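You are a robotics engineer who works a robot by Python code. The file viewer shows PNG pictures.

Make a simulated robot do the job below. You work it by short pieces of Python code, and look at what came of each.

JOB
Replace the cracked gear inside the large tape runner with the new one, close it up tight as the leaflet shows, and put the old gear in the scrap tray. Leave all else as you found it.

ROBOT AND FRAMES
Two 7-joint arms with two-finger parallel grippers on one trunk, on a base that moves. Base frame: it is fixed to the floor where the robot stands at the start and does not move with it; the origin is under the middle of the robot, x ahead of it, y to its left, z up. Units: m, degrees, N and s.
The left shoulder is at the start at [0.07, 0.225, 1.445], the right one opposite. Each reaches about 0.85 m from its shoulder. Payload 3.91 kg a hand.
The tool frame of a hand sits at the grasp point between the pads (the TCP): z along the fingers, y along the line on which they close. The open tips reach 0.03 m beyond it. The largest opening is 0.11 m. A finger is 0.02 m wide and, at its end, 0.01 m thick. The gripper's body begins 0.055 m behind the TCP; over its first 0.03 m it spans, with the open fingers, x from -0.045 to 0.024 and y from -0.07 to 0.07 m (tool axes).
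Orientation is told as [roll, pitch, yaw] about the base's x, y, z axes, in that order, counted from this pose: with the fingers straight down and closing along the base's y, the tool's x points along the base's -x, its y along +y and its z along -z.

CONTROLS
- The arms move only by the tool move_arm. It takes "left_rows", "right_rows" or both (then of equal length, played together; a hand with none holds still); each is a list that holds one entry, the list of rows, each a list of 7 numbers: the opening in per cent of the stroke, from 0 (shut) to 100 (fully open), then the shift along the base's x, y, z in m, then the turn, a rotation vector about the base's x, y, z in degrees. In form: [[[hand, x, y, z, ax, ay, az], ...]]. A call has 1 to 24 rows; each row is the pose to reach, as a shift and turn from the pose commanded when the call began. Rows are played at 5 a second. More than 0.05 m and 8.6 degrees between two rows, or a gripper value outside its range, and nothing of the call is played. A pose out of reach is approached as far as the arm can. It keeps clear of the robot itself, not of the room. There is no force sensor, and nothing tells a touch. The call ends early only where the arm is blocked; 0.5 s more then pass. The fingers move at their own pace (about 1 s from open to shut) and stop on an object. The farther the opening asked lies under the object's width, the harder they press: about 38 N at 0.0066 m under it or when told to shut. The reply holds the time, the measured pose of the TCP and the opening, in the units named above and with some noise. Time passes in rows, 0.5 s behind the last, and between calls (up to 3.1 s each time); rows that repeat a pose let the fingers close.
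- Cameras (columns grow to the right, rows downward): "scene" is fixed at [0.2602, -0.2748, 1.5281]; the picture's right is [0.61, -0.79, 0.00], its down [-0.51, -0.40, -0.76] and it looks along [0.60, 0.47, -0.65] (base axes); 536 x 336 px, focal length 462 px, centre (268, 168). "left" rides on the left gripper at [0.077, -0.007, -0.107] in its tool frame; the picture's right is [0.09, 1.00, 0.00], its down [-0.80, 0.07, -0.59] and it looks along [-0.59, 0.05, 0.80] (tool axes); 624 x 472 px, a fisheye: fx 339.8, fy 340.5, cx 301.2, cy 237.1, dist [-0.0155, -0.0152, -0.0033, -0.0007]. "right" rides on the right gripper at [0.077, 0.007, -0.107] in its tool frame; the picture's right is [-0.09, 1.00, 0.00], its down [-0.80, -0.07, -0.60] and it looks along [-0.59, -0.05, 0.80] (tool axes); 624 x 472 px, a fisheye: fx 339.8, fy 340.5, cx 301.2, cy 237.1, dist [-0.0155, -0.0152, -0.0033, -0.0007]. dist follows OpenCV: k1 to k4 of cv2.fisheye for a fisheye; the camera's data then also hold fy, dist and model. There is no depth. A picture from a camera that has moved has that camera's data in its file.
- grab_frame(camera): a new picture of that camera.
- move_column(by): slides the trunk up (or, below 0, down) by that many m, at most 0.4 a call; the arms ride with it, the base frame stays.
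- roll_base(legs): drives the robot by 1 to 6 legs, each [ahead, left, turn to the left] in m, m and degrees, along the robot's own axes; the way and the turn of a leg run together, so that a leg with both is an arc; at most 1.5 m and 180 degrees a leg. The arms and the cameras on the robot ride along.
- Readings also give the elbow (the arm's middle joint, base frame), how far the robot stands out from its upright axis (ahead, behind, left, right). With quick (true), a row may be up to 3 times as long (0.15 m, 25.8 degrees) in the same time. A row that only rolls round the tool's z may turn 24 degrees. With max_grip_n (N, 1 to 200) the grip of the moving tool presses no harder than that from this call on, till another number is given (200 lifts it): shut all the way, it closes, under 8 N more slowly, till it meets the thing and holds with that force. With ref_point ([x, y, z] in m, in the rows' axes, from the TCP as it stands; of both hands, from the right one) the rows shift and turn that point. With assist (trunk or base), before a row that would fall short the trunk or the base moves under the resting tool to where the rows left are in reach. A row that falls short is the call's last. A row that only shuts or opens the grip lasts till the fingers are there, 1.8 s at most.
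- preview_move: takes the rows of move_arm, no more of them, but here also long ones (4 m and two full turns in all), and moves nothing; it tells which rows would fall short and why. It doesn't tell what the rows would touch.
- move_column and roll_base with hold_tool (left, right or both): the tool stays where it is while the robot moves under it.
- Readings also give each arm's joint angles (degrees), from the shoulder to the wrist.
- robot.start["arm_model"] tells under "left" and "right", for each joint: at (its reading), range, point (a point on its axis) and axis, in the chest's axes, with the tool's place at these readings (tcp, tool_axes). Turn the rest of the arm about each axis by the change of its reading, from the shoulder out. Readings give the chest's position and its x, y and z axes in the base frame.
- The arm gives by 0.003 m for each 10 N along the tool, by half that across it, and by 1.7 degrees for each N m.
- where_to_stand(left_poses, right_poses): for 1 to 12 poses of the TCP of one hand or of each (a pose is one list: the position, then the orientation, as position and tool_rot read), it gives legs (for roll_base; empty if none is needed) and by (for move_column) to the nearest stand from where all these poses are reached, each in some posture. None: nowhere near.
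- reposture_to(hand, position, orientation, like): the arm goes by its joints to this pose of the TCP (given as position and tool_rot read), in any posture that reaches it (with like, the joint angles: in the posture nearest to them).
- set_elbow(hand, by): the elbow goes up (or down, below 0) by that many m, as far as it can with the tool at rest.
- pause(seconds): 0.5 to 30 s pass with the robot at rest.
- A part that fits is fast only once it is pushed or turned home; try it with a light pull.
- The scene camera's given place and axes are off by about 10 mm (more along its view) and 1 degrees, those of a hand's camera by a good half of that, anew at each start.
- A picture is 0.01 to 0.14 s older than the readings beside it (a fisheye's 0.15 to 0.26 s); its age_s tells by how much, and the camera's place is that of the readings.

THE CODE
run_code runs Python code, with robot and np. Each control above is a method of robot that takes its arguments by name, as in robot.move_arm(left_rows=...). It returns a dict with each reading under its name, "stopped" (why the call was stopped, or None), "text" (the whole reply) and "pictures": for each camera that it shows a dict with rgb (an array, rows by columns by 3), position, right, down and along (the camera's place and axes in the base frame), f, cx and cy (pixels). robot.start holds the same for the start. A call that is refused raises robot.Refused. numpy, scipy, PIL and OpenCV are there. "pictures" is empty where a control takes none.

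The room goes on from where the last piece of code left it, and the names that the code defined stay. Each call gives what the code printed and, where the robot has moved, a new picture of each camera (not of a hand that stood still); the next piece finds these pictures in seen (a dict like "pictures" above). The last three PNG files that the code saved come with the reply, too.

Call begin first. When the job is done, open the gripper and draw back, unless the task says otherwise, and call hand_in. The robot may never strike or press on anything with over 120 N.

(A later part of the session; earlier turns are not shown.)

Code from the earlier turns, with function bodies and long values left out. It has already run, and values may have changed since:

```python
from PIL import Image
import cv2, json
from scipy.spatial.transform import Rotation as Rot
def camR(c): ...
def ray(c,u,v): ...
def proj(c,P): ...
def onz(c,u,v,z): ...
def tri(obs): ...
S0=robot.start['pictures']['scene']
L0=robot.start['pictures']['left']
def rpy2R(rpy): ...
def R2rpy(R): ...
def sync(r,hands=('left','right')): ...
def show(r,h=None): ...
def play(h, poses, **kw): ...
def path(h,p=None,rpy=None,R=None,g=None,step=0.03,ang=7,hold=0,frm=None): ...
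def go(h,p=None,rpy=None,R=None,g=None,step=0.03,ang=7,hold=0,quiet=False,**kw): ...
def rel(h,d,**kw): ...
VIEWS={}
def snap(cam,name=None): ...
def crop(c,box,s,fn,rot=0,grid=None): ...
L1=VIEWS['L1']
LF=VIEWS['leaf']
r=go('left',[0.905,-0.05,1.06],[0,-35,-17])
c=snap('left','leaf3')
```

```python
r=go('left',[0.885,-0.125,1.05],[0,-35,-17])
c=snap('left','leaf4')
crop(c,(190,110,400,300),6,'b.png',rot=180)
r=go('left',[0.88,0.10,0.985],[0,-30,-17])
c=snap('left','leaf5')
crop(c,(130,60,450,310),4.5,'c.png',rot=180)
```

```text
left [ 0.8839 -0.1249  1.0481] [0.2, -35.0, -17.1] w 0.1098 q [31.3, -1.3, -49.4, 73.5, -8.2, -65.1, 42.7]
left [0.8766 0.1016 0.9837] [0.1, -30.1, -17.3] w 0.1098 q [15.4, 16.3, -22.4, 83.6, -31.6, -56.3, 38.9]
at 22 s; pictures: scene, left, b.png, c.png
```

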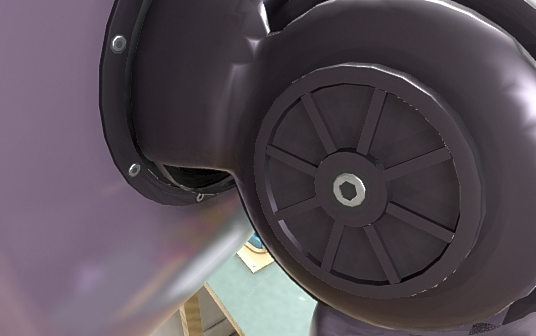

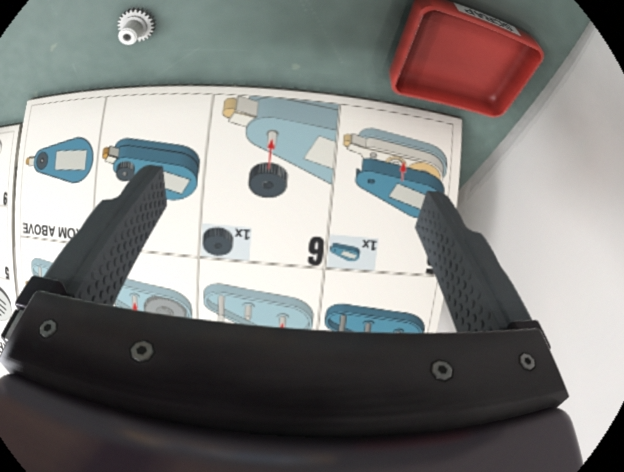

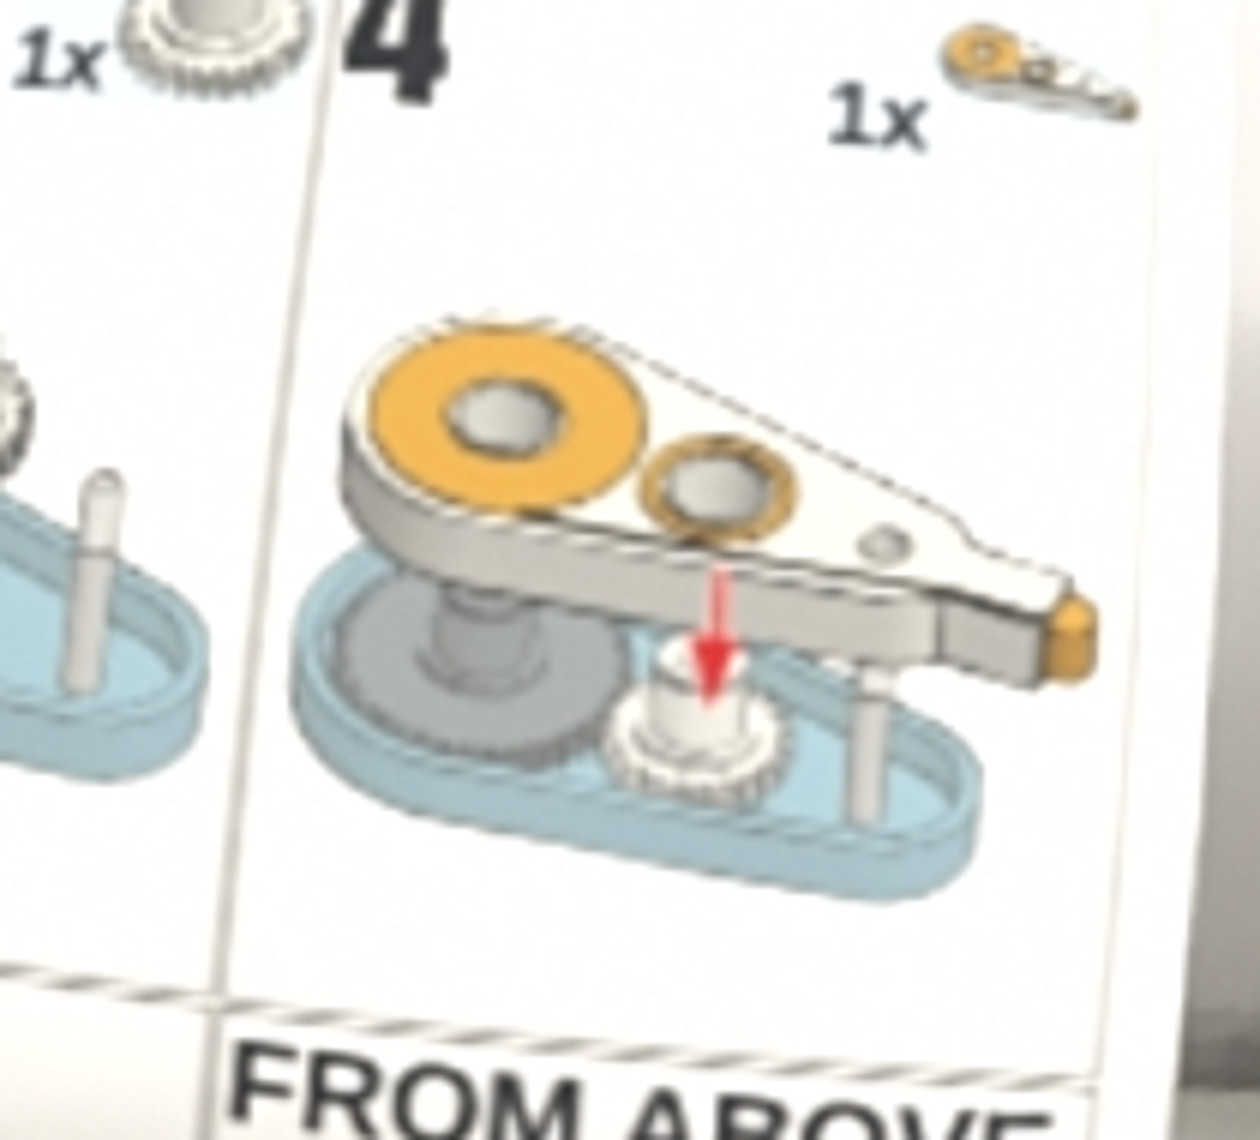

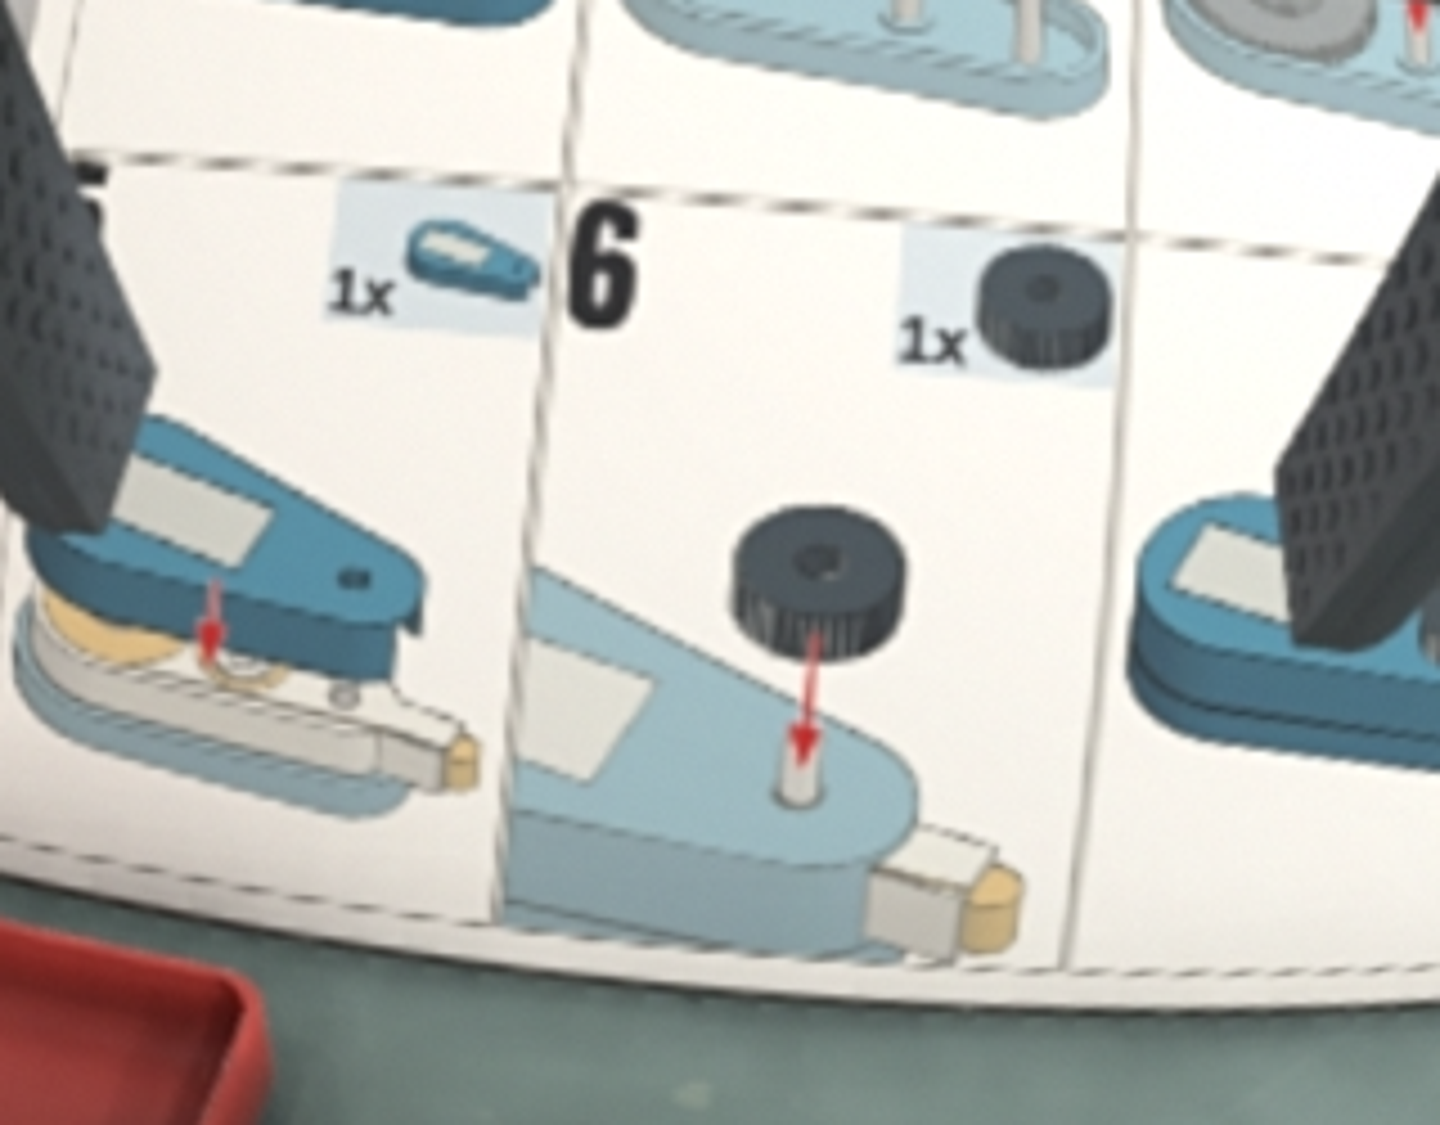

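```python
def snapN(cam,name=None,n=3):
    cs=[robot.grab_frame(camera=cam)['pictures'][cam] for i in range(n)]
    c=dict(cs[0])
    c['rgb']=np.clip(np.mean([x['rgb'].astype(float) for x in cs],0)+0.5,0,255).astype(np.uint8)
    for k in ('position','right','down','along'): c[k]=np.mean([x[k] for x in cs],0)
    c['spread']=np.std([x['position'] for x in cs],0)
    c['cam']=cam
    if name: VIEWS[name]=c
    return c
r=go('left',[0.78,0.10,0.985],[0,-10,-17])
r=go('left',[0.72,0.10,0.955],[0,0,-17],hold=3)
print(r['text'])
c=snapN('left','A0');print(c['spread'],c['position'])
for i in range(3):
    r=robot.pause(seconds=0.5);show(r,'left')
```

```text
left [0.7782 0.1    0.9855] [0.0, -10.1, -17.2] w 0.1098 q [6.7, 0.3, -4.1, 91.4, -56.7, -86.5, 43.8]
left [0.7171 0.1004 0.9554] [-0.1, -0.2, -17.2] w 0.1098 q [0.6, -4.4, -1.3, 92.2, -57.9, -94.9, 41.9]
time: 24.0
left_position: [0.7171, 0.1004, 0.9554]
left_tool_rot: [-0.1, -0.2, -17.2]
left_grip_width: 0.1098
left_joint angles: [0.6, -4.4, -1.3, 92.2, -57.9, -94.9, 41.9]
left_elbow: [0.3897, 0.1689, 1.1445]
right_position: [0.7224, -0.211, 1.0903]
right_tool_rot: [0.2, -35.0, -0.1]
right_grip_width: 0.1099
right_joint angles: [-16.0, 29.8, -13.1, 130.6, -24.9, -72.2, 55.4]
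right_elbow: [0.3147, -0.3999, 1.1857]
left joints allow a turn about the tool's z of: [30.0, -240.0]
trunk travel left (down, up): [-0.94, 0.0]
robot x, y, heading: [0.2935, -0.0289, 0.3]
stands out: [0.471, 0.265, 0.283, 0.443]
chest position: [0.3018, -0.031, 1.4451]
chest axes: [[1.0, 0.0014, -0.0025], [-0.0014, 1.0, 0.0006], [0.0025, -0.0006, 1.0]]
[0. 0. 0.] [0.6435 0.1165 1.0614]
left [0.7171 0.1003 0.9555] [-0.1, -0.2, -17.2] w 0.1098 q [0.6, -4.4, -1.3, 92.2, -57.9, -94.9, 41.9]
left [0.7172 0.1004 0.9555] [-0.1, -0.2, -17.2] w 0.1098 q [0.6, -4.4, -1.3, 92.2, -57.9, -94.9, 41.9]
left [0.7171 0.1004 0.9555] [-0.1, -0.2, -17.2] w 0.1098 q [0.6, -4.4, -1.3, 92.2, -57.9, -94.9, 41.9]
at 26 s; pictures: scene, left
```

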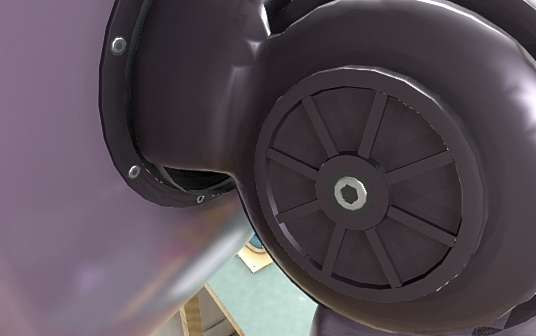

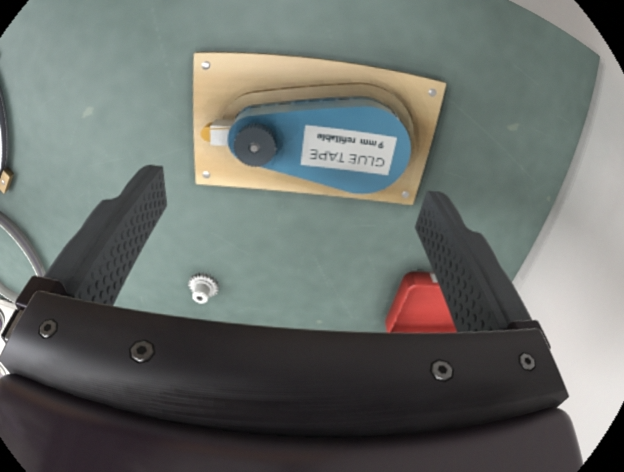

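```python
a=snap('left');b=snap('left');print(np.abs(a['rgb'].astype(int)-b['rgb']).mean())
def montage(cs,fn,cols=3,box=(0,0,624,340),s=1):
    ims=[crop(c,box,s,None) for c in cs];w,h=ims[0].size
    M=Image.new('RGB',(w*cols,h*((len(ims)+cols-1)//cols)))
    for i,I in enumerate(ims): M.paste(I,(w*(i%cols),h*(i//cols)))
    M.save(fn)
for i,(yaw,p) in enumerate([(28,[0.70,0.115,0.955]),(73,[0.70,0.12,0.955]),(118,[0.70,0.12,0.955]),(163,[0.70,0.11,0.955]),(205,[0.70,0.11,0.96])]):
    r=go('left',p,[0,0,yaw],hold=3)
    if r.get('bad'): break
    snapN('left','A%d'%(i+1))
print(r['text'])
montage([VIEWS[k] for k in VIEWS if k[0]=='A'],'a.png',cols=2,s=1.2)
```

```text
2.0400188323917137
left [0.6994 0.1143 0.9557] [0.2, 0.0, 28.0] w 0.1098 q [-6.2, -1.9, -4.4, 99.5, -36.9, -94.3, 69.0]
left [0.6985 0.119  0.9569] [0.0, 0.0, 73.2] w 0.1098 q [-8.1, 0.4, -9.0, 101.6, -15.0, -93.5, 97.0]
left [0.6981 0.1187 0.9567] [0.3, -0.1, 118.0] w 0.1098 q [-7.9, 2.5, -14.8, 101.7, 7.1, -93.6, 125.8]
left [0.6979 0.1094 0.9565] [0.1, -0.1, 163.1] w 0.1098 q [-5.5, 4.4, -22.3, 100.3, 29.7, -94.0, 156.0]
left [0.7002 0.1094 0.9602] [0.2, -0.2, -154.9] w 0.1098 q [2.5, 7.3, -33.4, 95.1, 69.3, -98.1, 169.3]
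time: 35.8
left_position: [0.7002, 0.1094, 0.9602]
left_tool_rot: [0.2, -0.2, -154.9]
left_grip_width: 0.1098
left_joint angles: [2.5, 7.3, -33.4, 95.1, 69.3, -98.1, 169.3]
left_elbow: [0.3968, 0.224, 1.1484]
right_position: [0.7222, -0.2109, 1.0903]
right_tool_rot: [0.3, -35.0, 0.1]
right_grip_width: 0.1099
right_joint angles: [-16.1, 29.6, -12.9, 130.6, -25.1, -72.2, 55.4]
right_elbow: [0.3141, -0.3997, 1.1864]
left joints allow a turn about the tool's z of: [340.0, -10.0]
trunk travel left (down, up): [-0.94, 0.0]
robot x, y, heading: [0.2935, -0.0289, 0.3]
stands out: [0.496, 0.265, 0.319, 0.443]
chest position: [0.3006, -0.031, 1.4445]
chest axes: [[1.0, 0.0014, -0.0024], [-0.0014, 1.0, 0.0006], [0.0024, -0.0006, 1.0]]
at 36 s; pictures: scene, left, a.png
```

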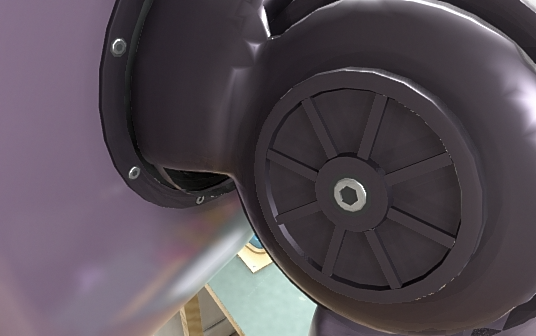

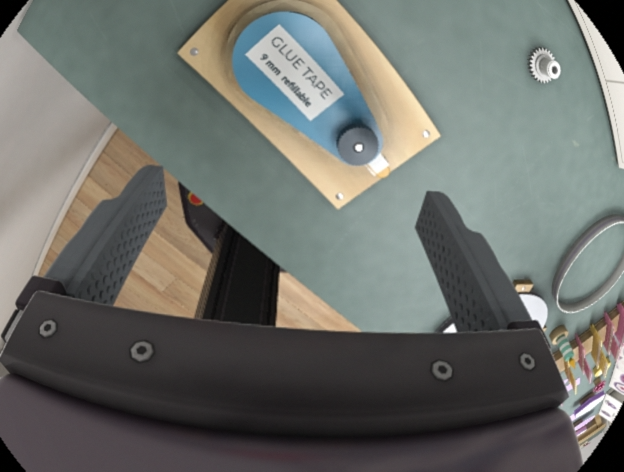

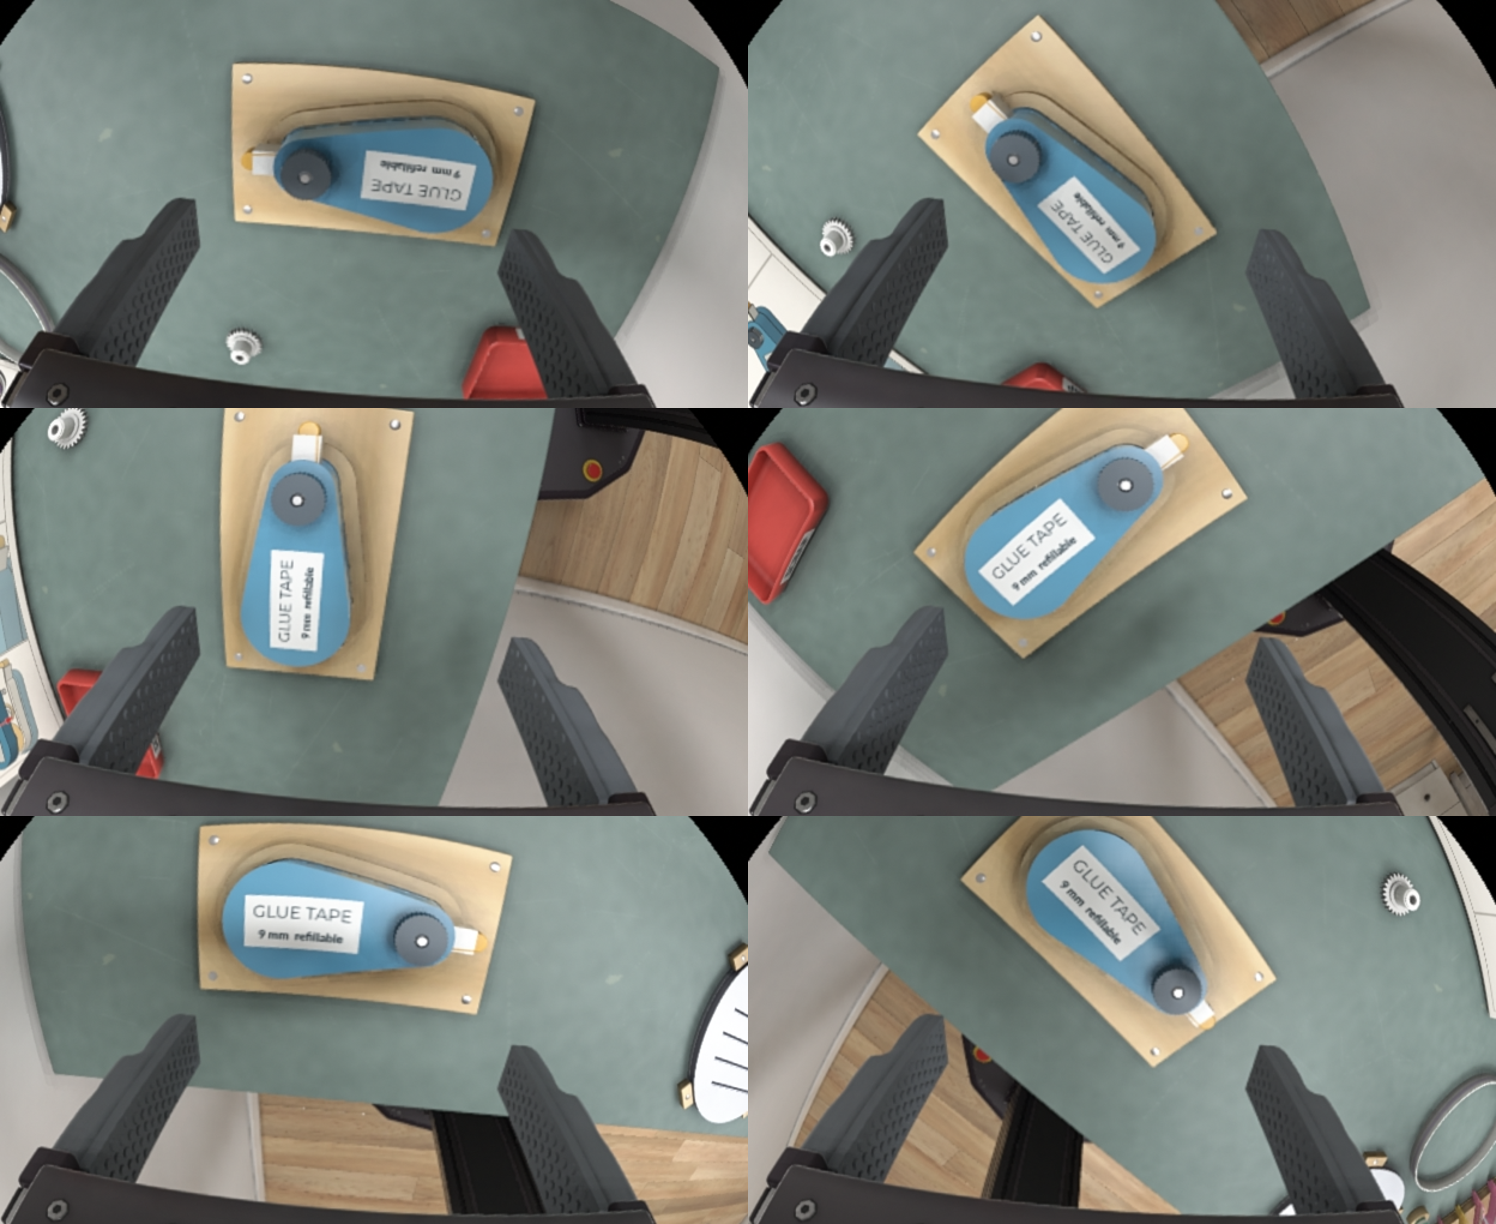

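```python
from scipy.optimize import least_squares
from scipy.ndimage import map_coordinates, gaussian_filter
CAL={'left':np.zeros(6),'right':np.zeros(6)}
def cor(c,x=None):
    if x is None: x=CAL[c.get('cam','left')]
    R=camR(c);d=dict(c)
    U,_,Vt=np.linalg.svd(R);R=U@Vt
    d['position']=np.array(c['position'])+R@x[:3]
    R2=R@Rot.from_rotvec(x[3:6]).as_matrix()
    d['right'],d['down'],d['along']=R2.T
    return d
def t(x,y,col,row): return ((x-748*col)/1.2-0.5,(y-408*row)/1.2-0.5)
man={'A0':dict(BR=t(366,151,0,0),BL=t(476,160,0,0),TL=t(470,211,0,0),TR=t(360,197,0,0),stud=t(305,177,0,0),sNn=t(247,78,0,0),sTn=t(518,111,0,0),sTf=t(486,233,0,0),sNf=t(247,209,0,0),gear=t(240,358,0,0)),
'A1':dict(BR=t(1075,177,1,0),BL=t(1140,251,1,0),TL=t(1105,274,1,0),TR=t(1038,208,1,0),stud=t(1013,160,1,0),sNn=t(1036,36,1,0),sTn=t(1198,232,1,0),sTf=t(1098,294,1,0),sNf=t(935,134,1,0),gear=t(829,245,1,0)),
'A2':dict(BR=t(324,553,0,1),BL=t(316,651,0,1),TL=t(270,648,0,1),TR=t(272,549,0,1),stud=t(297,500,0,1),sNn=t(394,424,0,1),sTn=t(361,667,0,1),sTf=t(239,656,0,1),sNf=t(240,416,0,1),gear=t(57,430,0,1)),
'A3':dict(BR=t(1096,540,1,1),BL=t(1009,606,1,1),TL=t(978,571,1,1),TR=t(1061,499,1,1),stud=t(1125,485,1,1),sNn=t(1227,493,1,1),sTn=t(1023,643,1,1),sTf=t(932,552,1,1)),
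'A4':dict(BR=t(356,953,0,2),BL=t(244,949,0,2),TL=t(245,895,0,2),TR=t(364,901,0,2),stud=t(422,941,0,2),sNn=t(466,999,0,2),sTn=t(213,975,0,2),sTf=t(214,840,0,2),sNf=t(495,867,0,2)),
'A5':dict(BR=t(1123,961,1,2),BL=t(1042,881,1,2),TL=t(1082,845,1,2),TR=t(1160,928,1,2),stud=t(1178,993,1,2),sNn=t(1155,1052,1,2),sTn=t(980,878,1,2),sNf=t(1260,976,1,2),gear=t(1413,900,1,2))}
names=sorted({k for v in man.values() for k in v})
P0={n:tri([(VIEWS[v],*man[v][n]) for v in man if n in man[v]])[0] for n in names}
def res(x):
    out=[]
    for v in man:
        c=cor(VIEWS[v],x[:6])
        for n,uv in man[v].items():
            i=names.index(n);out+=list(proj(c,x[6+3*i:9+3*i])-uv)
    return np.r_[out,x[:3]/0.01,x[3:6]/0.02]
x0=np.r_[np.zeros(6),np.concatenate([P0[n] for n in names])]
print('rms0',np.sqrt(np.mean(res(x0)**2)))
s=least_squares(res,x0,x_scale=0.001)
print('rms',np.sqrt(np.mean(s.fun**2)),s.x[:3],np.degrees(s.x[3:6]))
cov=np.linalg.inv(s.jac.T@s.jac)*np.mean(s.fun**2);print(np.sqrt(np.diag(cov))[:9])
PT={n:s.x[6+3*i:9+3*i] for i,n in enumerate(names)}
for n in names: print(n,PT[n])
CAL['left']=s.x[:6]
k=0
for v in man:
    n=len(man[v]);print(v,s.fun[k:k+2*n].reshape(-1,2).mean(0),s.fun[k:k+2*n].std());k+=2*n
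```

```text
rms0 3.4230015695260723
rms 1.1513536928327868 [ 0.0018  0.0106 -0.0027] [-0.1777  1.1654 -2.1358]
[0.0011 0.0069 0.0089 0.0051 0.0077 0.0098 0.0008 0.001  0.0121]
BL [0.7282 0.1616 0.8731]
BR [0.7129 0.1061 0.8738]
TL [0.7542 0.1546 0.8734]
TR [0.7383 0.099  0.873 ]
gear [ 0.863  -0.0214  0.8545]
sNf [0.7471 0.0235 0.8412]
sNn [0.6662 0.0468 0.8417]
sTf [0.7889 0.1734 0.8423]
sTn [0.709  0.1963 0.8427]
stud [0.7178 0.075  0.8846]
A0 [-0.1151 -0.2555] 1.1536632331051995
A1 [-0.2358 -0.1269] 0.8371701210563177
A2 [0.3725 1.6241] 0.9261000905468116
A3 [-0.1744 -1.1822] 1.1138167645996002
A4 [ 1.0977 -0.6422] 1.1547038012984991
A5 [-0.9718  0.3238] 0.9875864250801449
at 36 s; pictures: none, as the robot has not moved
```

```python
def Rt(yaw,tx=0,ty=0):
    # yaw, then tilt about the yawed x and y axes
    return rpy2R([tx,ty,yaw])
Cc=np.array([0.73,0.115,0.87])
for i,(yaw,tx,ty,d) in enumerate([(163,0,25,0.085),(120,-25,0,0.11),(73,0,-22,0.09),(73,0,28,0.08),(73,25,0,0.11),(20,0,-20,0.09)]):
    R=Rt(yaw,tx,ty)
    p=Cc-R[:,2]*d-R[:,0]*0.0
    p[2]=max(p[2],0.965)
    r=go('left',p,R=R,hold=3)
    if r.get('bad'): break
    snapN('left','B%d'%i)
montage([VIEWS[k] for k in VIEWS if k[0]=='B'],'a.png',cols=2,s=1.2)
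```

```text
!! time: 37.3
left_position: [0.696, 0.1207, 0.9635]
left_tool_rot: [2.2, 16.2, 178.5]
left_grip_width: 0.1098
left_joint angles: [-17.2, -9.4, -14.2, 108.6, 45.3, -71.8, 141.7]
left_elbow: [0.2998, 0.1421, 1.1548]
left hand out of reach, approached as far as the arm can: row 5 (row 5: the arm would meet the robot's body; short by 0.001 m and 3.0 degrees)
right_position: [0.7223, -0.2112, 1.0901]
right_tool_rot: [0.3, -35.0, 0.1]
right_grip_width: 0.1099
right_joint angles: [-15.9, 29.5, -12.9, 130.5, -25.1, -72.3, 55.3]
right_elbow: [0.3146, -0.3998, 1.1868]
left joints allow a turn about the tool's z of: [360.0, 0.0]
trunk travel left (down, up): [-0.94, 0.0]
robot x, y, heading: [0.2935, -0.0289, 0.3]
stands out: [0.462, 0.265, 0.287, 0.442]
chest position: [0.3, -0.0313, 1.4446]
chest axes: [[1.0, 0.0013, -0.0019], [-0.0013, 1.0, 0.0008], [0.0019, -0.0008, 1.0]]
left [0.696  0.1207 0.9635] [2.2, 16.2, 178.5] w 0.1098 q [-17.2, -9.4, -14.2, 108.6, 45.3, -71.8, 141.7]
Traceback (most recent call last):
  File "code14", line 13, in <module>
    montage([VIEWS[k] for k in VIEWS if k[0]=='B'],'a.png',cols=2,s=1.2)
    ~~~~~~~^^^^^^^^^^^^^^^^^^^^^^^^^^^^^^^^^^^^^^^^^^^^^^^^^^^^^^^^^^^^^
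  File "code12", line 4, in montage
    ims=[crop(c,box,s,None) for c in cs];w,h=ims[0].size
                                             ~~~^^^
IndexError: list index out of range
at 37 s; pictures: scene, left
```

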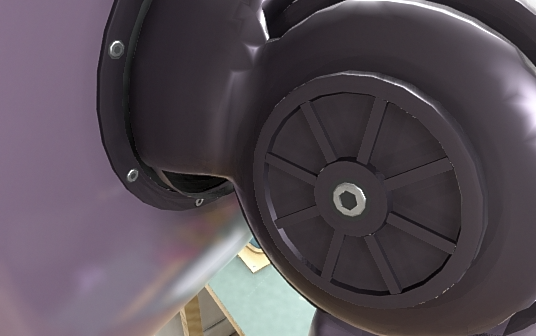

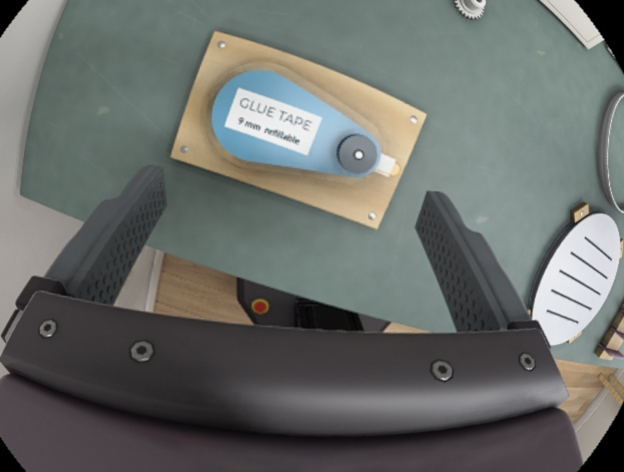

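```python
robot.pause(seconds=0.5)
snapN('left','B0')
for i,(yaw,tx,ty,d) in enumerate([(140,0,-15,0.09),(73,0,-25,0.09),(73,0,25,0.08),(73,-20,0,0.11),(20,0,-18,0.09)]):
    R=Rt(yaw,tx,ty)
    p=Cc-R[:,2]*d
    p[2]=max(p[2],0.965)
    r=go('left',p,R=R,hold=3)
    if r.get('bad'): robot.pause(seconds=0.5)
    snapN('left','B%d'%(i+1))
    if r.get('bad'): break
montage([VIEWS[k] for k in VIEWS if k[0]=='B'],'a.png',cols=2,s=1.2)
```

```text
left [0.7469 0.0989 0.9649] [-0.2, -15.2, 140.1] w 0.1098 q [15.9, 5.5, -34.6, 79.5, 36.3, -108.4, 134.8]
left [0.7191 0.0782 0.965 ] [0.1, -25.1, 72.8] w 0.1098 q [16.3, 17.9, -56.1, 92.4, 13.9, -102.2, 110.4]
left [0.7394 0.1471 0.9667] [0.1, 24.9, 73.2] w 0.1098 q [8.6, -9.6, 4.8, 84.6, 50.6, -107.2, 20.0]
!! time: 46.9
left_position: [0.7352, 0.1441, 0.9681]
left_tool_rot: [-2.1, 22.0, 72.9]
left_grip_width: 0.1098
left_joint angles: [6.0, -9.7, 2.4, 88.1, 53.8, -104.5, 18.8]
left_elbow: [0.4218, 0.1433, 1.1551]
left hand out of reach, approached as far as the arm can: row 1 (row 1: the arm would meet the robot's body; short by 0.005 m and 3.0 degrees)
right_position: [0.7214, -0.2107, 1.0904]
right_tool_rot: [0.2, -35.0, 0.0]
right_grip_width: 0.1099
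right_joint angles: [-16.1, 29.8, -13.1, 130.6, -24.9, -72.2, 55.4]
right_elbow: [0.3142, -0.3967, 1.1876]
left joints allow a turn about the tool's z of: [0.0, -170.0]
trunk travel left (down, up): [-0.94, 0.0]
robot x, y, heading: [0.2935, -0.0289, 0.3]
stands out: [0.512, 0.265, 0.304, 0.444]
chest position: [0.301, -0.0303, 1.4443]
chest axes: [[1.0, 0.0013, -0.0019], [-0.0013, 1.0, 0.0008], [0.0019, -0.0008, 1.0]]
left [0.7352 0.1441 0.9681] [-2.1, 22.0, 72.9] w 0.1098 q [6.0, -9.7, 2.4, 88.1, 53.8, -104.5, 18.8]
at 47 s; pictures: scene, left, a.png
```

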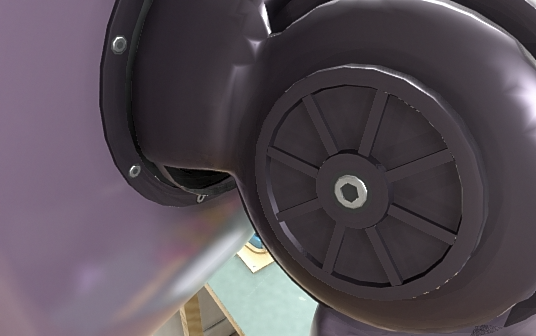

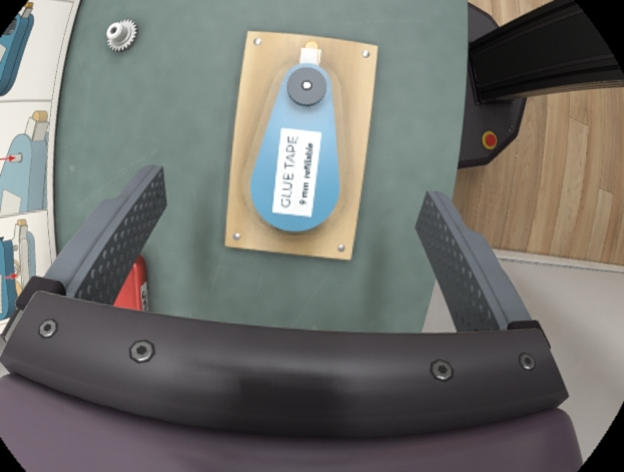

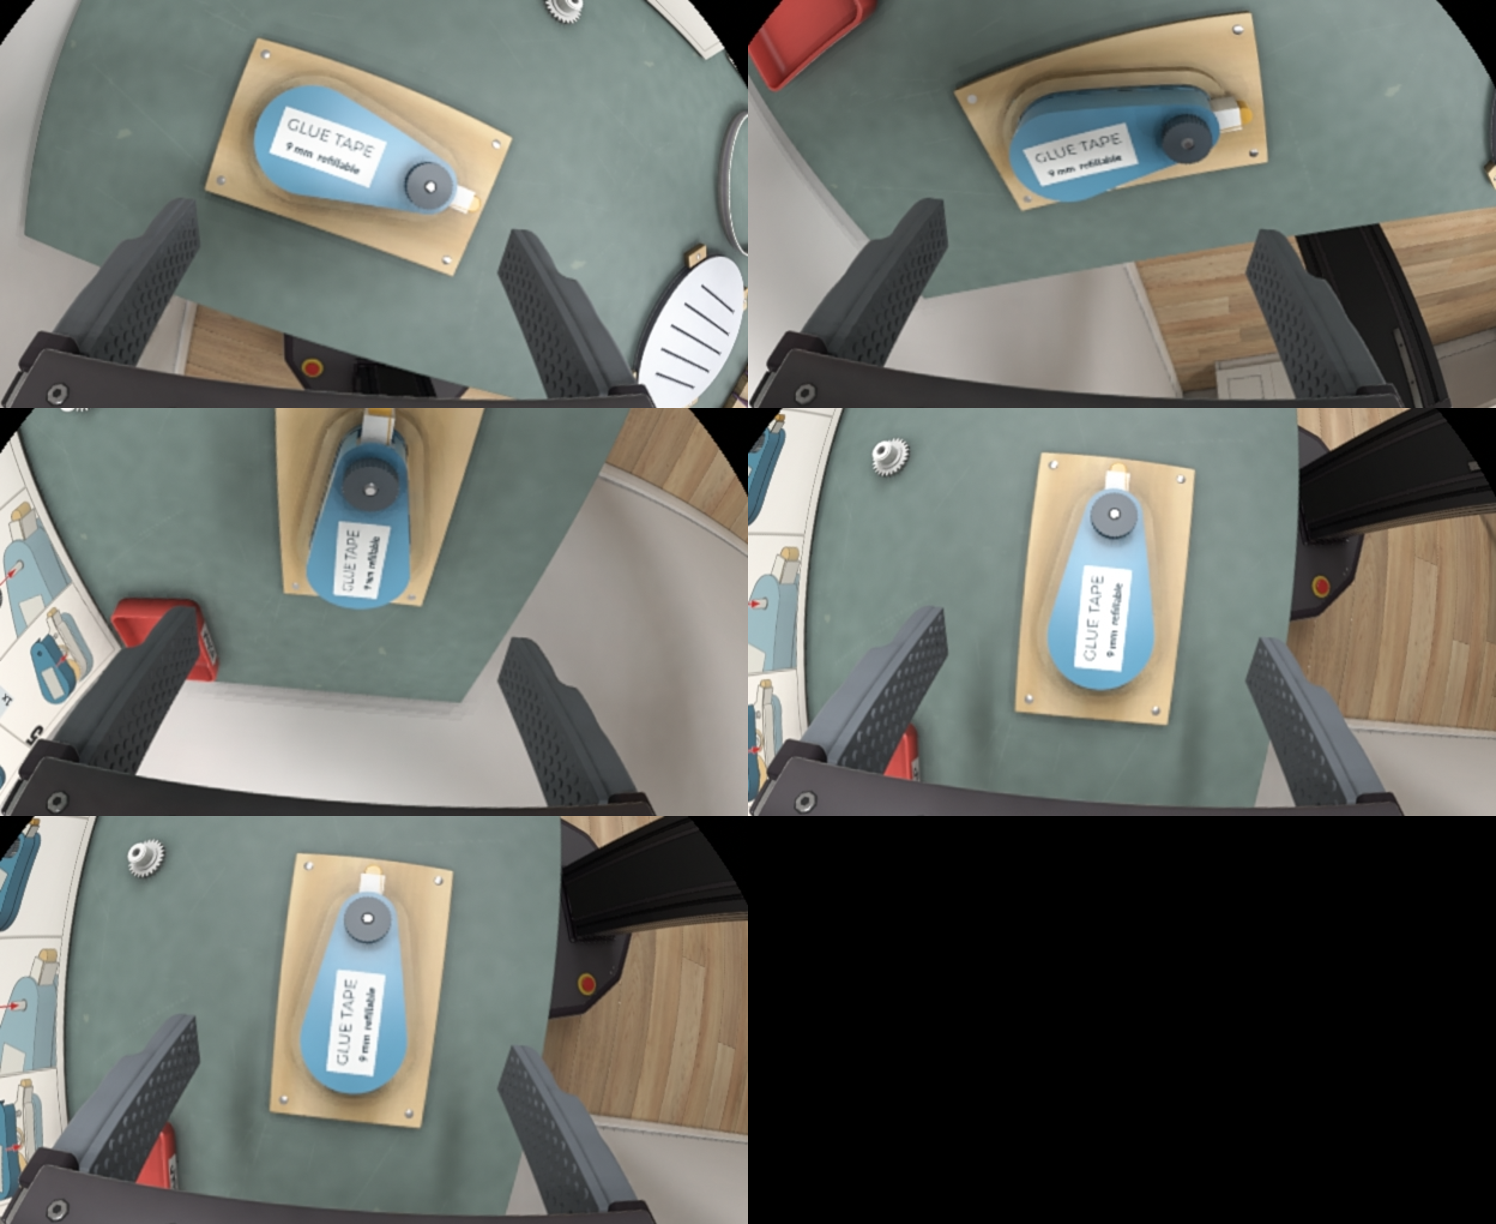

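```python
man.update({'B0':dict(TL=t(285,106,0,0),TR=t(387,139,0,0),BR=t(370,187,0,0),BL=t(269,153,0,0),stud=t(430,186.5,0,0),sNn=t(446,259,0,0),sTn=t(221,180,0,0),sTf=t(265,54.5,0,0),sNf=t(496,143.5,0,0)),
'B1':dict(TL=t(1022,145,1,0),TR=t(1125,123,1,0),BR=t(1138,163,1,0),BL=t(1040,186,1,0),stud=t(1187,144,1,0),sNn=t(1253,153,1,0),sTn=t(1027,199,1,0),sTf=t(972,99,1,0),sNf=t(1238,29.5,1,0)),
'B2':dict(TL=t(333,595,0,1),TR=t(339,521,0,1),BR=t(391,526,0,1),BL=t(379,599,0,1),stud=t(370,490,0,1),sTn=t(411,597,0,1),sTf=t(295,586,0,1)),
'B3':dict(TL=t(1074,667,1,1),TR=t(1084,565,1,1),BR=t(1132,569,1,1),BL=t(1121,671,1,1),stud=t(1114.5,513.5,1,1),sNn=t(1181,479,1,1),sTn=t(1156,710,1,1),sTf=t(1028.5,698.5,1,1),sNf=t(1053.5,464.5,1,1),gear=t(886,450,1,1)),
'B4':dict(TL=t(326,1072,0,2),TR=t(337,970,0,2),BR=t(385,975,0,2),BL=t(373,1076,0,2),stud=t(367.5,918,0,2),sNn=t(438.5,881,0,2),sTn=t(409,1113,0,2),sTf=t(284,1100,0,2),sNf=t(308.5,866,0,2),gear=t(139,854,0,2))})
def edgept(img,p,n,rng=3.0,sign=0,sig=0.6):
    ts=np.arange(-rng-2,rng+2.01,0.125)
    tt=np.array([-n[1],n[0]])
    prof=np.mean([map_coordinates(img,[p[1]+ts*n[1]+k*tt[1],p[0]+ts*n[0]+k*tt[0]],order=3 if False else 1,mode='nearest') for k in (-1,0,1)],0)
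    g=np.gradient(gaussian_filter(prof,sig*8))*8
    g=np.abs(g) if sign==0 else g*sign
    g[np.abs(ts)>rng]=-1e9
    i=np.argmax(g)
    return p+n*ts[i],g[i]
def linefit_corners(c,cs):
    img=c['rgb'][...,0].astype(float);planes=[]
    cen=np.mean(cs,0)
    for i in range(4):
        a,b=np.array(cs[i]),np.array(cs[(i+1)%4]);d=(b-a)/np.linalg.norm(b-a);n=np.array([-d[1],d[0]])
        if n@(cen-a)<0:n=-n
        rs=np.array([ray(c,*edgept(img,a+(b-a)*f,n,2.5,+1)[0])[1] for f in np.linspace(.1,.9,25)])
        planes.append(np.linalg.svd(rs)[2][-1])
    out=[]
    for i in range(4):
        d=np.cross(planes[i-1],planes[i]);d*=np.sign(d@c['along']);out.append(proj(c,c['position']+d))
    return out
for v in man:
    ks=['TL','TR','BR','BL'];o=linefit_corners(cor(VIEWS[v],np.zeros(6)),[man[v][k] for k in ks])
    for k,p in zip(ks,o): man[v][k]=tuple(p)
vs=list(man)
def res(x):
    out=[];m=6+3*len(names)
    for j,v in enumerate(vs):
        e=x[m+6*j:m+6*j+6]
        c=cor(cor(VIEWS[v],x[:6]),e)
        for n,uv in man[v].items():
            i=names.index(n);w=0.2 if n in('TL','TR','BR','BL') else 0.5
            out+=list((proj(c,x[6+3*i:9+3*i])-uv)/w)
        out+=list(e[:3]/0.0004)+list(e[3:]/0.002)
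    return np.r_[out,x[:3]/0.005,x[3:6]/0.015]
x0=np.r_[CAL['left'],np.concatenate([PT[n] for n in names]),np.zeros(6*len(vs))]
s=least_squares(res,x0,x_scale=0.001)
print('rms',np.sqrt(np.mean(s.fun**2)),s.x[:3],np.degrees(s.x[3:6]))
cov=np.linalg.inv(s.jac.T@s.jac);print(np.sqrt(np.diag(cov))[:9])
PT={n:s.x[6+3*i:9+3*i] for i,n in enumerate(names)}
for n in names: print(n,PT[n])
CAL['left']=s.x[:6]
E=s.x[6+3*len(names):].reshape(-1,6)
for v,e in zip(vs,E): print(v,e[:3]*1000,np.degrees(e[3:]))
CV={v:cor(cor(VIEWS[v]),e) for v,e in zip(vs,E)}
```

```text
rms 0.8101018243310544 [ 0.0026 -0.0014  0.0143] [-0.1982  0.2111 -0.4496]
[0.0004 0.0007 0.0018 0.0017 0.0029 0.0039 0.0003 0.0005 0.0008]
BL [0.7298 0.1601 0.8543]
BR [0.7124 0.1059 0.8542]
TL [0.7552 0.1521 0.8542]
TR [0.7377 0.0978 0.8541]
gear [ 0.855  -0.0237  0.8369]
sNf [0.7437 0.0231 0.8224]
sNn [0.6645 0.0488 0.8228]
sTf [0.7908 0.1702 0.823 ]
sTn [0.7119 0.1953 0.8239]
stud [0.7166 0.0749 0.8651]
A0 [-0.1894 -0.3886  0.3557] [0.1569 0.0459 0.1001]
A1 [ 0.1747  0.1391 -0.1933] [-0.0856  0.0782 -0.1673]
A2 [0.3976 0.7139 0.1374] [-0.1807  0.0329  0.0499]
A3 [-0.0249 -0.1866 -0.0811] [ 0.0979 -0.0702  0.0587]
A4 [ 0.3666 -0.0901 -0.281 ] [0.0342 0.1449 0.0279]
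A5 [ 0.1539 -0.142   0.591 ] [-0.0465 -0.0754 -0.076 ]
B0 [-0.1671 -0.1062 -0.1466] [-0.0229  0.0595  0.0351]
B1 [-0.1717  0.3104  0.3227] [-0.0774  0.0468 -0.0723]
B2 [-0.1885 -0.3139 -0.1881] [ 0.0948 -0.0931  0.0294]
B3 [ 0.154  -0.0531 -0.3491] [ 0.0428 -0.0298 -0.0089]
B4 [-0.489  0.108 -0.076] [-0.0171 -0.1361  0.0155]
at 47 s; pictures: none, as the robot has not moved
```

```python
def toolpose(r,h): return np.array(r[h+'_position'],float),rpy2R(r[h+'_tool_rot'])
MNT={}
for h in ('left','right'):
    c=robot.start['pictures'][h];p,R=toolpose(robot.start,h)
    MNT[h]=(R.T@(c['position']-p),R.T@camR(c))
    print(MNT[h])
def toolcam(h,x=None):
    c=dict(robot.start['pictures'][h]);c['cam']=h
    c['position']=MNT[h][0];c['right'],c['down'],c['along']=MNT[h][1].T
    return cor(c,x)
from PIL import ImageDraw
def overlay(c,box,s,fn,curves=(),pts=(),cam=None,grid=None):
    I=crop(c,box,s,None,grid=grid);d=ImageDraw.Draw(I);cam=cam or c
    u0,v0=int(round(box[0])),int(round(box[1]))
    f=lambda P:[((u-u0+0.5)*s,(v-v0+0.5)*s) for u,v in proj(cam,np.array(P).reshape(-1,3))]
    for P,col in curves: d.line(f(P),fill=col,width=1)
    for P,col in pts:
        for x,y in f(P): d.ellipse([x-2,y-2,x+2,y+2],outline=col)
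    if fn: I.save(fn)
    return I
def fingerlines(w):
    out=[]
    for sg in (-1,1):
        y=sg*w/2
        out.append(np.array([[0.01,y,z] for z in np.linspace(-0.04,0.03,15)]+[[-0.01,y,z] for z in np.linspace(0.03,-0.04,15)]))
        out.append(np.array([[0.01,y,0.03],[0.01,y+sg*0.01,0.03]]))
    return out
c=VIEWS['B4']
overlay(c,(60,140,560,340),3,'a.png',curves=[(P,'red') for P in fingerlines(0.1098)],cam=toolcam('left'))
overlay(c,(60,140,560,340),3,'b.png',curves=[(P,'red') for P in fingerlines(0.1098)],cam=toolcam('left',np.zeros(6)))
```

```text
(array([ 0.0761, -0.0062, -0.1044]), array([[ 0.0864, -0.8012, -0.5923],
       [ 0.9962,  0.0685,  0.0527],
       [-0.0017, -0.5945,  0.804 ]]))
(array([ 0.0743,  0.0078, -0.1071]), array([[-0.0887, -0.7995, -0.594 ],
       [ 0.996 , -0.0708, -0.0534],
       [ 0.0007, -0.5965,  0.8026]]))
at 47 s; pictures: a.png, b.png
```

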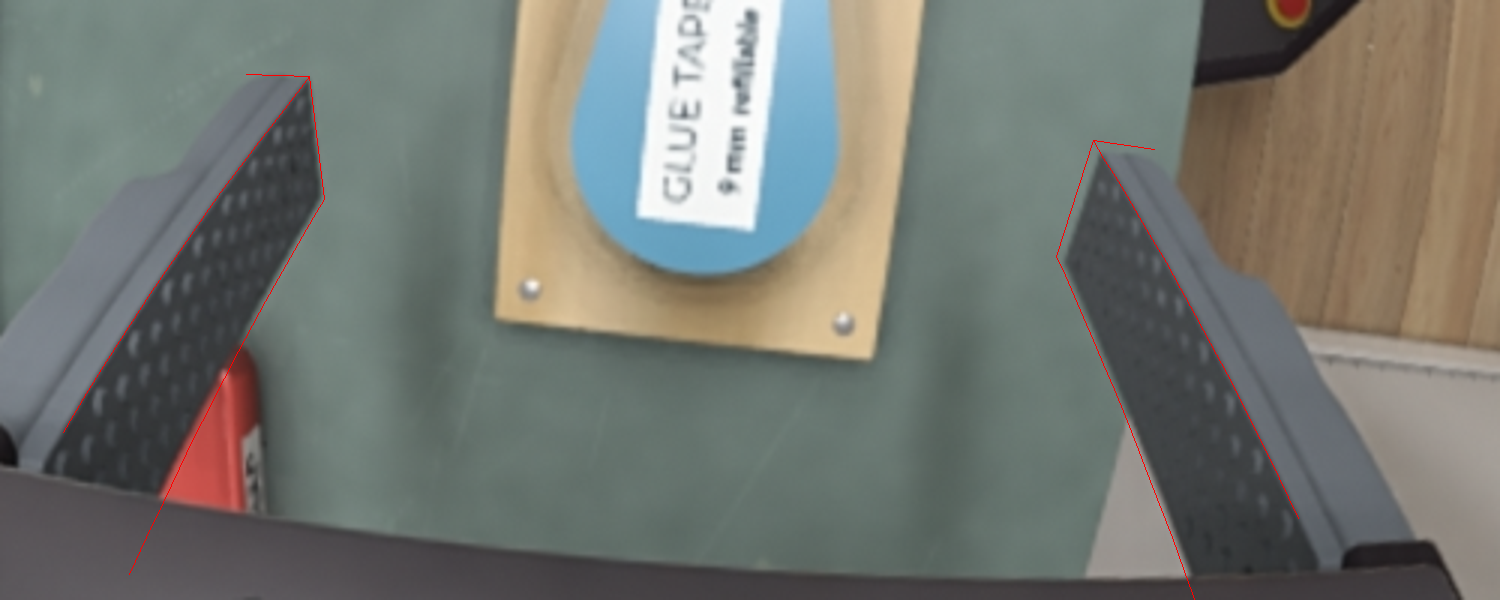

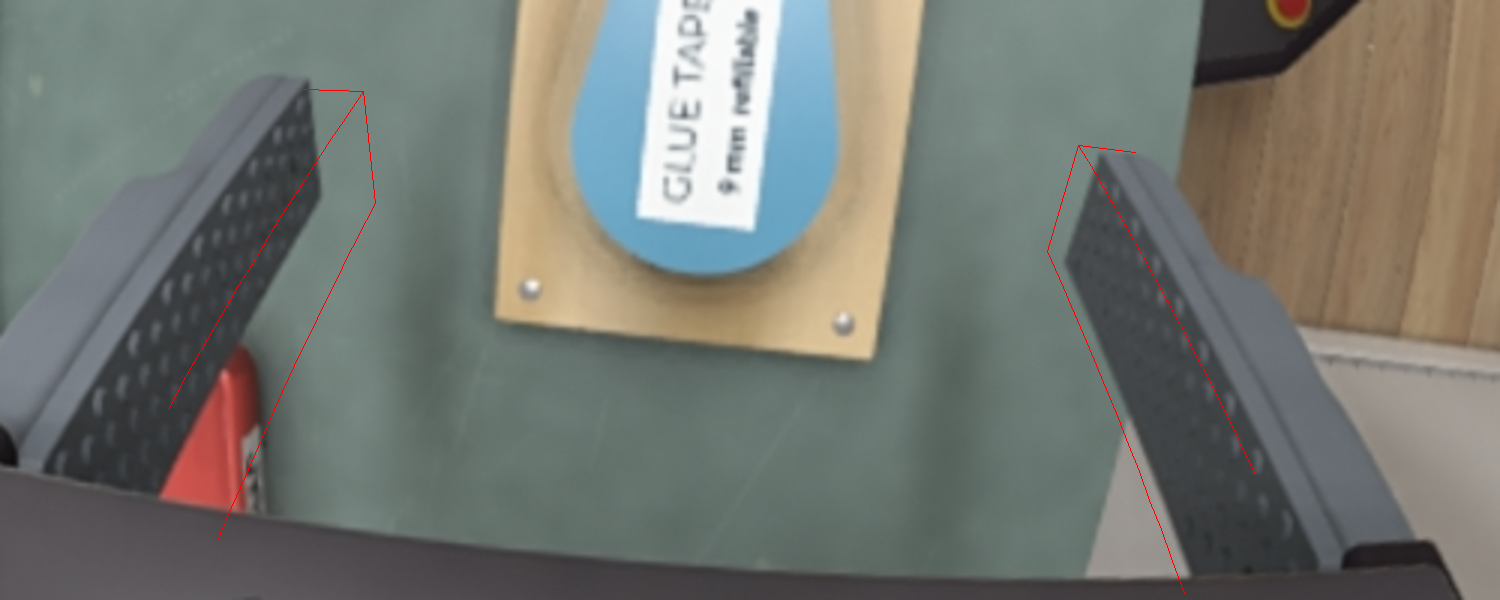

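```python
def look(h,name=None,n=3,wait=0.5):
    r=robot.pause(seconds=wait);c=snapN(h,name,n)
    c['tp'],c['tR']=toolpose(r,h);c['w']=r[h+'_grip_width'];c['r']=r
    return c
def mnt(c): return c['tR'].T@(c['position']-c['tp']),np.degrees(Rot.from_matrix(MNT[c['cam']][1].T@c['tR'].T@camR(c)).as_rotvec())
c=look('left');print(mnt(c))
r=go('left',[0.735,0.12,0.95],[0,0,85],hold=2)
c=look('left','C0');print(mnt(c))
r=go('left',[0.725,0.10,0.92],[0,0,72],hold=2)
c=look('left','C1');print(mnt(c))
c=look('right');print(mnt(c))
print(r['text'])
```

```text
(array([ 0.0766, -0.0071, -0.1045]), array([-0.014 , -0.0698, -0.1214]))
left [0.7345 0.1191 0.9485] [-0.2, -0.3, 85.0] w 0.1098 q [5.9, 0.8, -25.5, 86.4, 66.8, -93.3, 43.4]
(array([ 0.0759, -0.0085, -0.1054]), array([ 0.1432,  0.0342, -0.0457]))
left [0.7252 0.0992 0.9176] [0.0, 0.1, 71.7] w 0.1098 q [2.3, -5.4, -21.0, 83.5, 57.9, -85.2, 35.0]
(array([ 0.0776, -0.007 , -0.106 ]), array([ 0.021 ,  0.1072, -0.0016]))
(array([ 0.0749,  0.0086, -0.1048]), array([ 0.1804,  0.1604, -0.092 ]))
time: 50.7
left_position: [0.7252, 0.0992, 0.9176]
left_tool_rot: [0.0, 0.1, 71.7]
left_grip_width: 0.1098
left_joint angles: [2.3, -5.4, -21.0, 83.5, 57.9, -85.2, 35.0]
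left_elbow: [0.3966, 0.1612, 1.1488]
right_position: [0.721, -0.2106, 1.0903]
right_tool_rot: [0.3, -35.0, 0.0]
right_grip_width: 0.1099
right_joint angles: [-16.0, 29.8, -13.1, 130.6, -24.9, -72.2, 55.4]
right_elbow: [0.316, -0.3995, 1.1849]
left joints allow a turn about the tool's z of: [360.0, -10.0]
trunk travel left (down, up): [-0.94, 0.0]
robot x, y, heading: [0.2935, -0.0289, 0.3]
stands out: [0.497, 0.265, 0.284, 0.443]
chest position: [0.3009, -0.0295, 1.444]
chest axes: [[1.0, 0.0014, -0.0026], [-0.0014, 1.0, 0.0005], [0.0026, -0.0005, 1.0]]
at 52 s; pictures: scene, left
```

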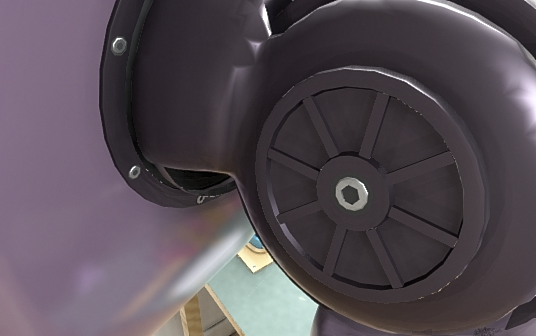

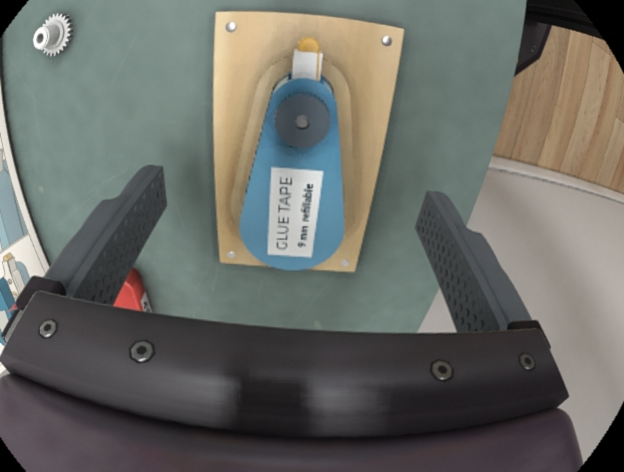

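```python
O=np.array([PT['stud'][0],PT['stud'][1],0]);TH=72.15
def F(a,b,z):
    # runner frame: a from the stud towards the tail, b to its left (towards the robot)
    th=np.radians(TH);a,b,z=np.broadcast_arrays(a,b,z)
    return np.stack([O[0]+a*np.cos(th)-b*np.sin(th),O[1]+a*np.sin(th)+b*np.cos(th),z*1.0],-1)
def Fi(P):
    th=np.radians(TH);d=np.asarray(P)-O
    return np.stack([d[...,0]*np.cos(th)+d[...,1]*np.sin(th),-d[...,0]*np.sin(th)+d[...,1]*np.cos(th),d[...,2]],-1)
for n in names: print(n,Fi(PT[n]))
def circ(a,b,z,r,n=60):
    ph=np.linspace(0,2*np.pi,n+1);return F(a+r*np.cos(ph),b+r*np.sin(ph),z)
def hull(a0,r0,a1,r1,z,b=0,n=24):
    al=np.arcsin((r1-r0)/(a1-a0))
    p1=np.linspace(-np.pi/2-al,np.pi/2+al,n);p0=np.linspace(np.pi/2+al,3*np.pi/2-al,n)
    A=np.c_[a1+r1*np.cos(p1),b+r1*np.sin(p1)];B=np.c_[a0+r0*np.cos(p0),b+r0*np.sin(p0)]
    Q=np.r_[A,np.linspace(A[-1],B[0],n)[1:-1],B,np.linspace(B[-1],A[0],n)[1:]]
    return F(Q[:,0],Q[:,1],z)
def rectify(c,z,arng=(-0.06,0.13),brng=(-0.06,0.06),res=0.00015,fn=None,grid=0.01,cam=None):
    A,B=np.meshgrid(np.arange(arng[0],arng[1],res),np.arange(brng[1],brng[0],-res))
    uv=proj(cam or c,F(A,B,z)).astype(np.float32)
    im=cv2.remap(c['rgb'],uv[...,0],uv[...,1],cv2.INTER_CUBIC)
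    I=Image.fromarray(im);d=ImageDraw.Draw(I)
    if grid:
        for a in np.arange(np.ceil(arng[0]/grid-1e-6)*grid,arng[1],grid):
            x=(a-arng[0])/res;d.text((x+2,2),'%d'%round(a*1000),fill='yellow')
            for b in np.arange(np.ceil(brng[0]/grid-1e-6)*grid,brng[1],grid):
                y=(brng[1]-b)/res;d.line([(x-2,y),(x+2,y)],fill='magenta');d.line([(x,y-2),(x,y+2)],fill='magenta')
                if a<arng[0]+grid-1e-6: d.text((2,y+2),'%d'%round(b*1000),fill='yellow')
    if fn: I.save(fn)
    return I
rectify(CV['B3'],0.8542,fn='a.png')
crop(VIEWS['B1'],(160,0,450,190),5,'b.png',grid=10)
crop(VIEWS['A0'],(180,40,460,215),5,'c.png',grid=10)
```

```text
BL [0.0852 0.0136 0.8543]
BR [0.0282 0.0135 0.8542]
TL [ 0.0853 -0.013   0.8542]
TR [ 0.0282 -0.0131  0.8541]
gear [-0.0514 -0.1619  0.8369]
sNf [-0.041  -0.0416  0.8224]
sNn [-0.0408  0.0416  0.8228]
sTf [ 0.1134 -0.0414  0.823 ]
sTn [0.1132 0.0415 0.8239]
stud [0.     0.     0.8651]
at 52 s; pictures: a.png, b.png, c.png
```

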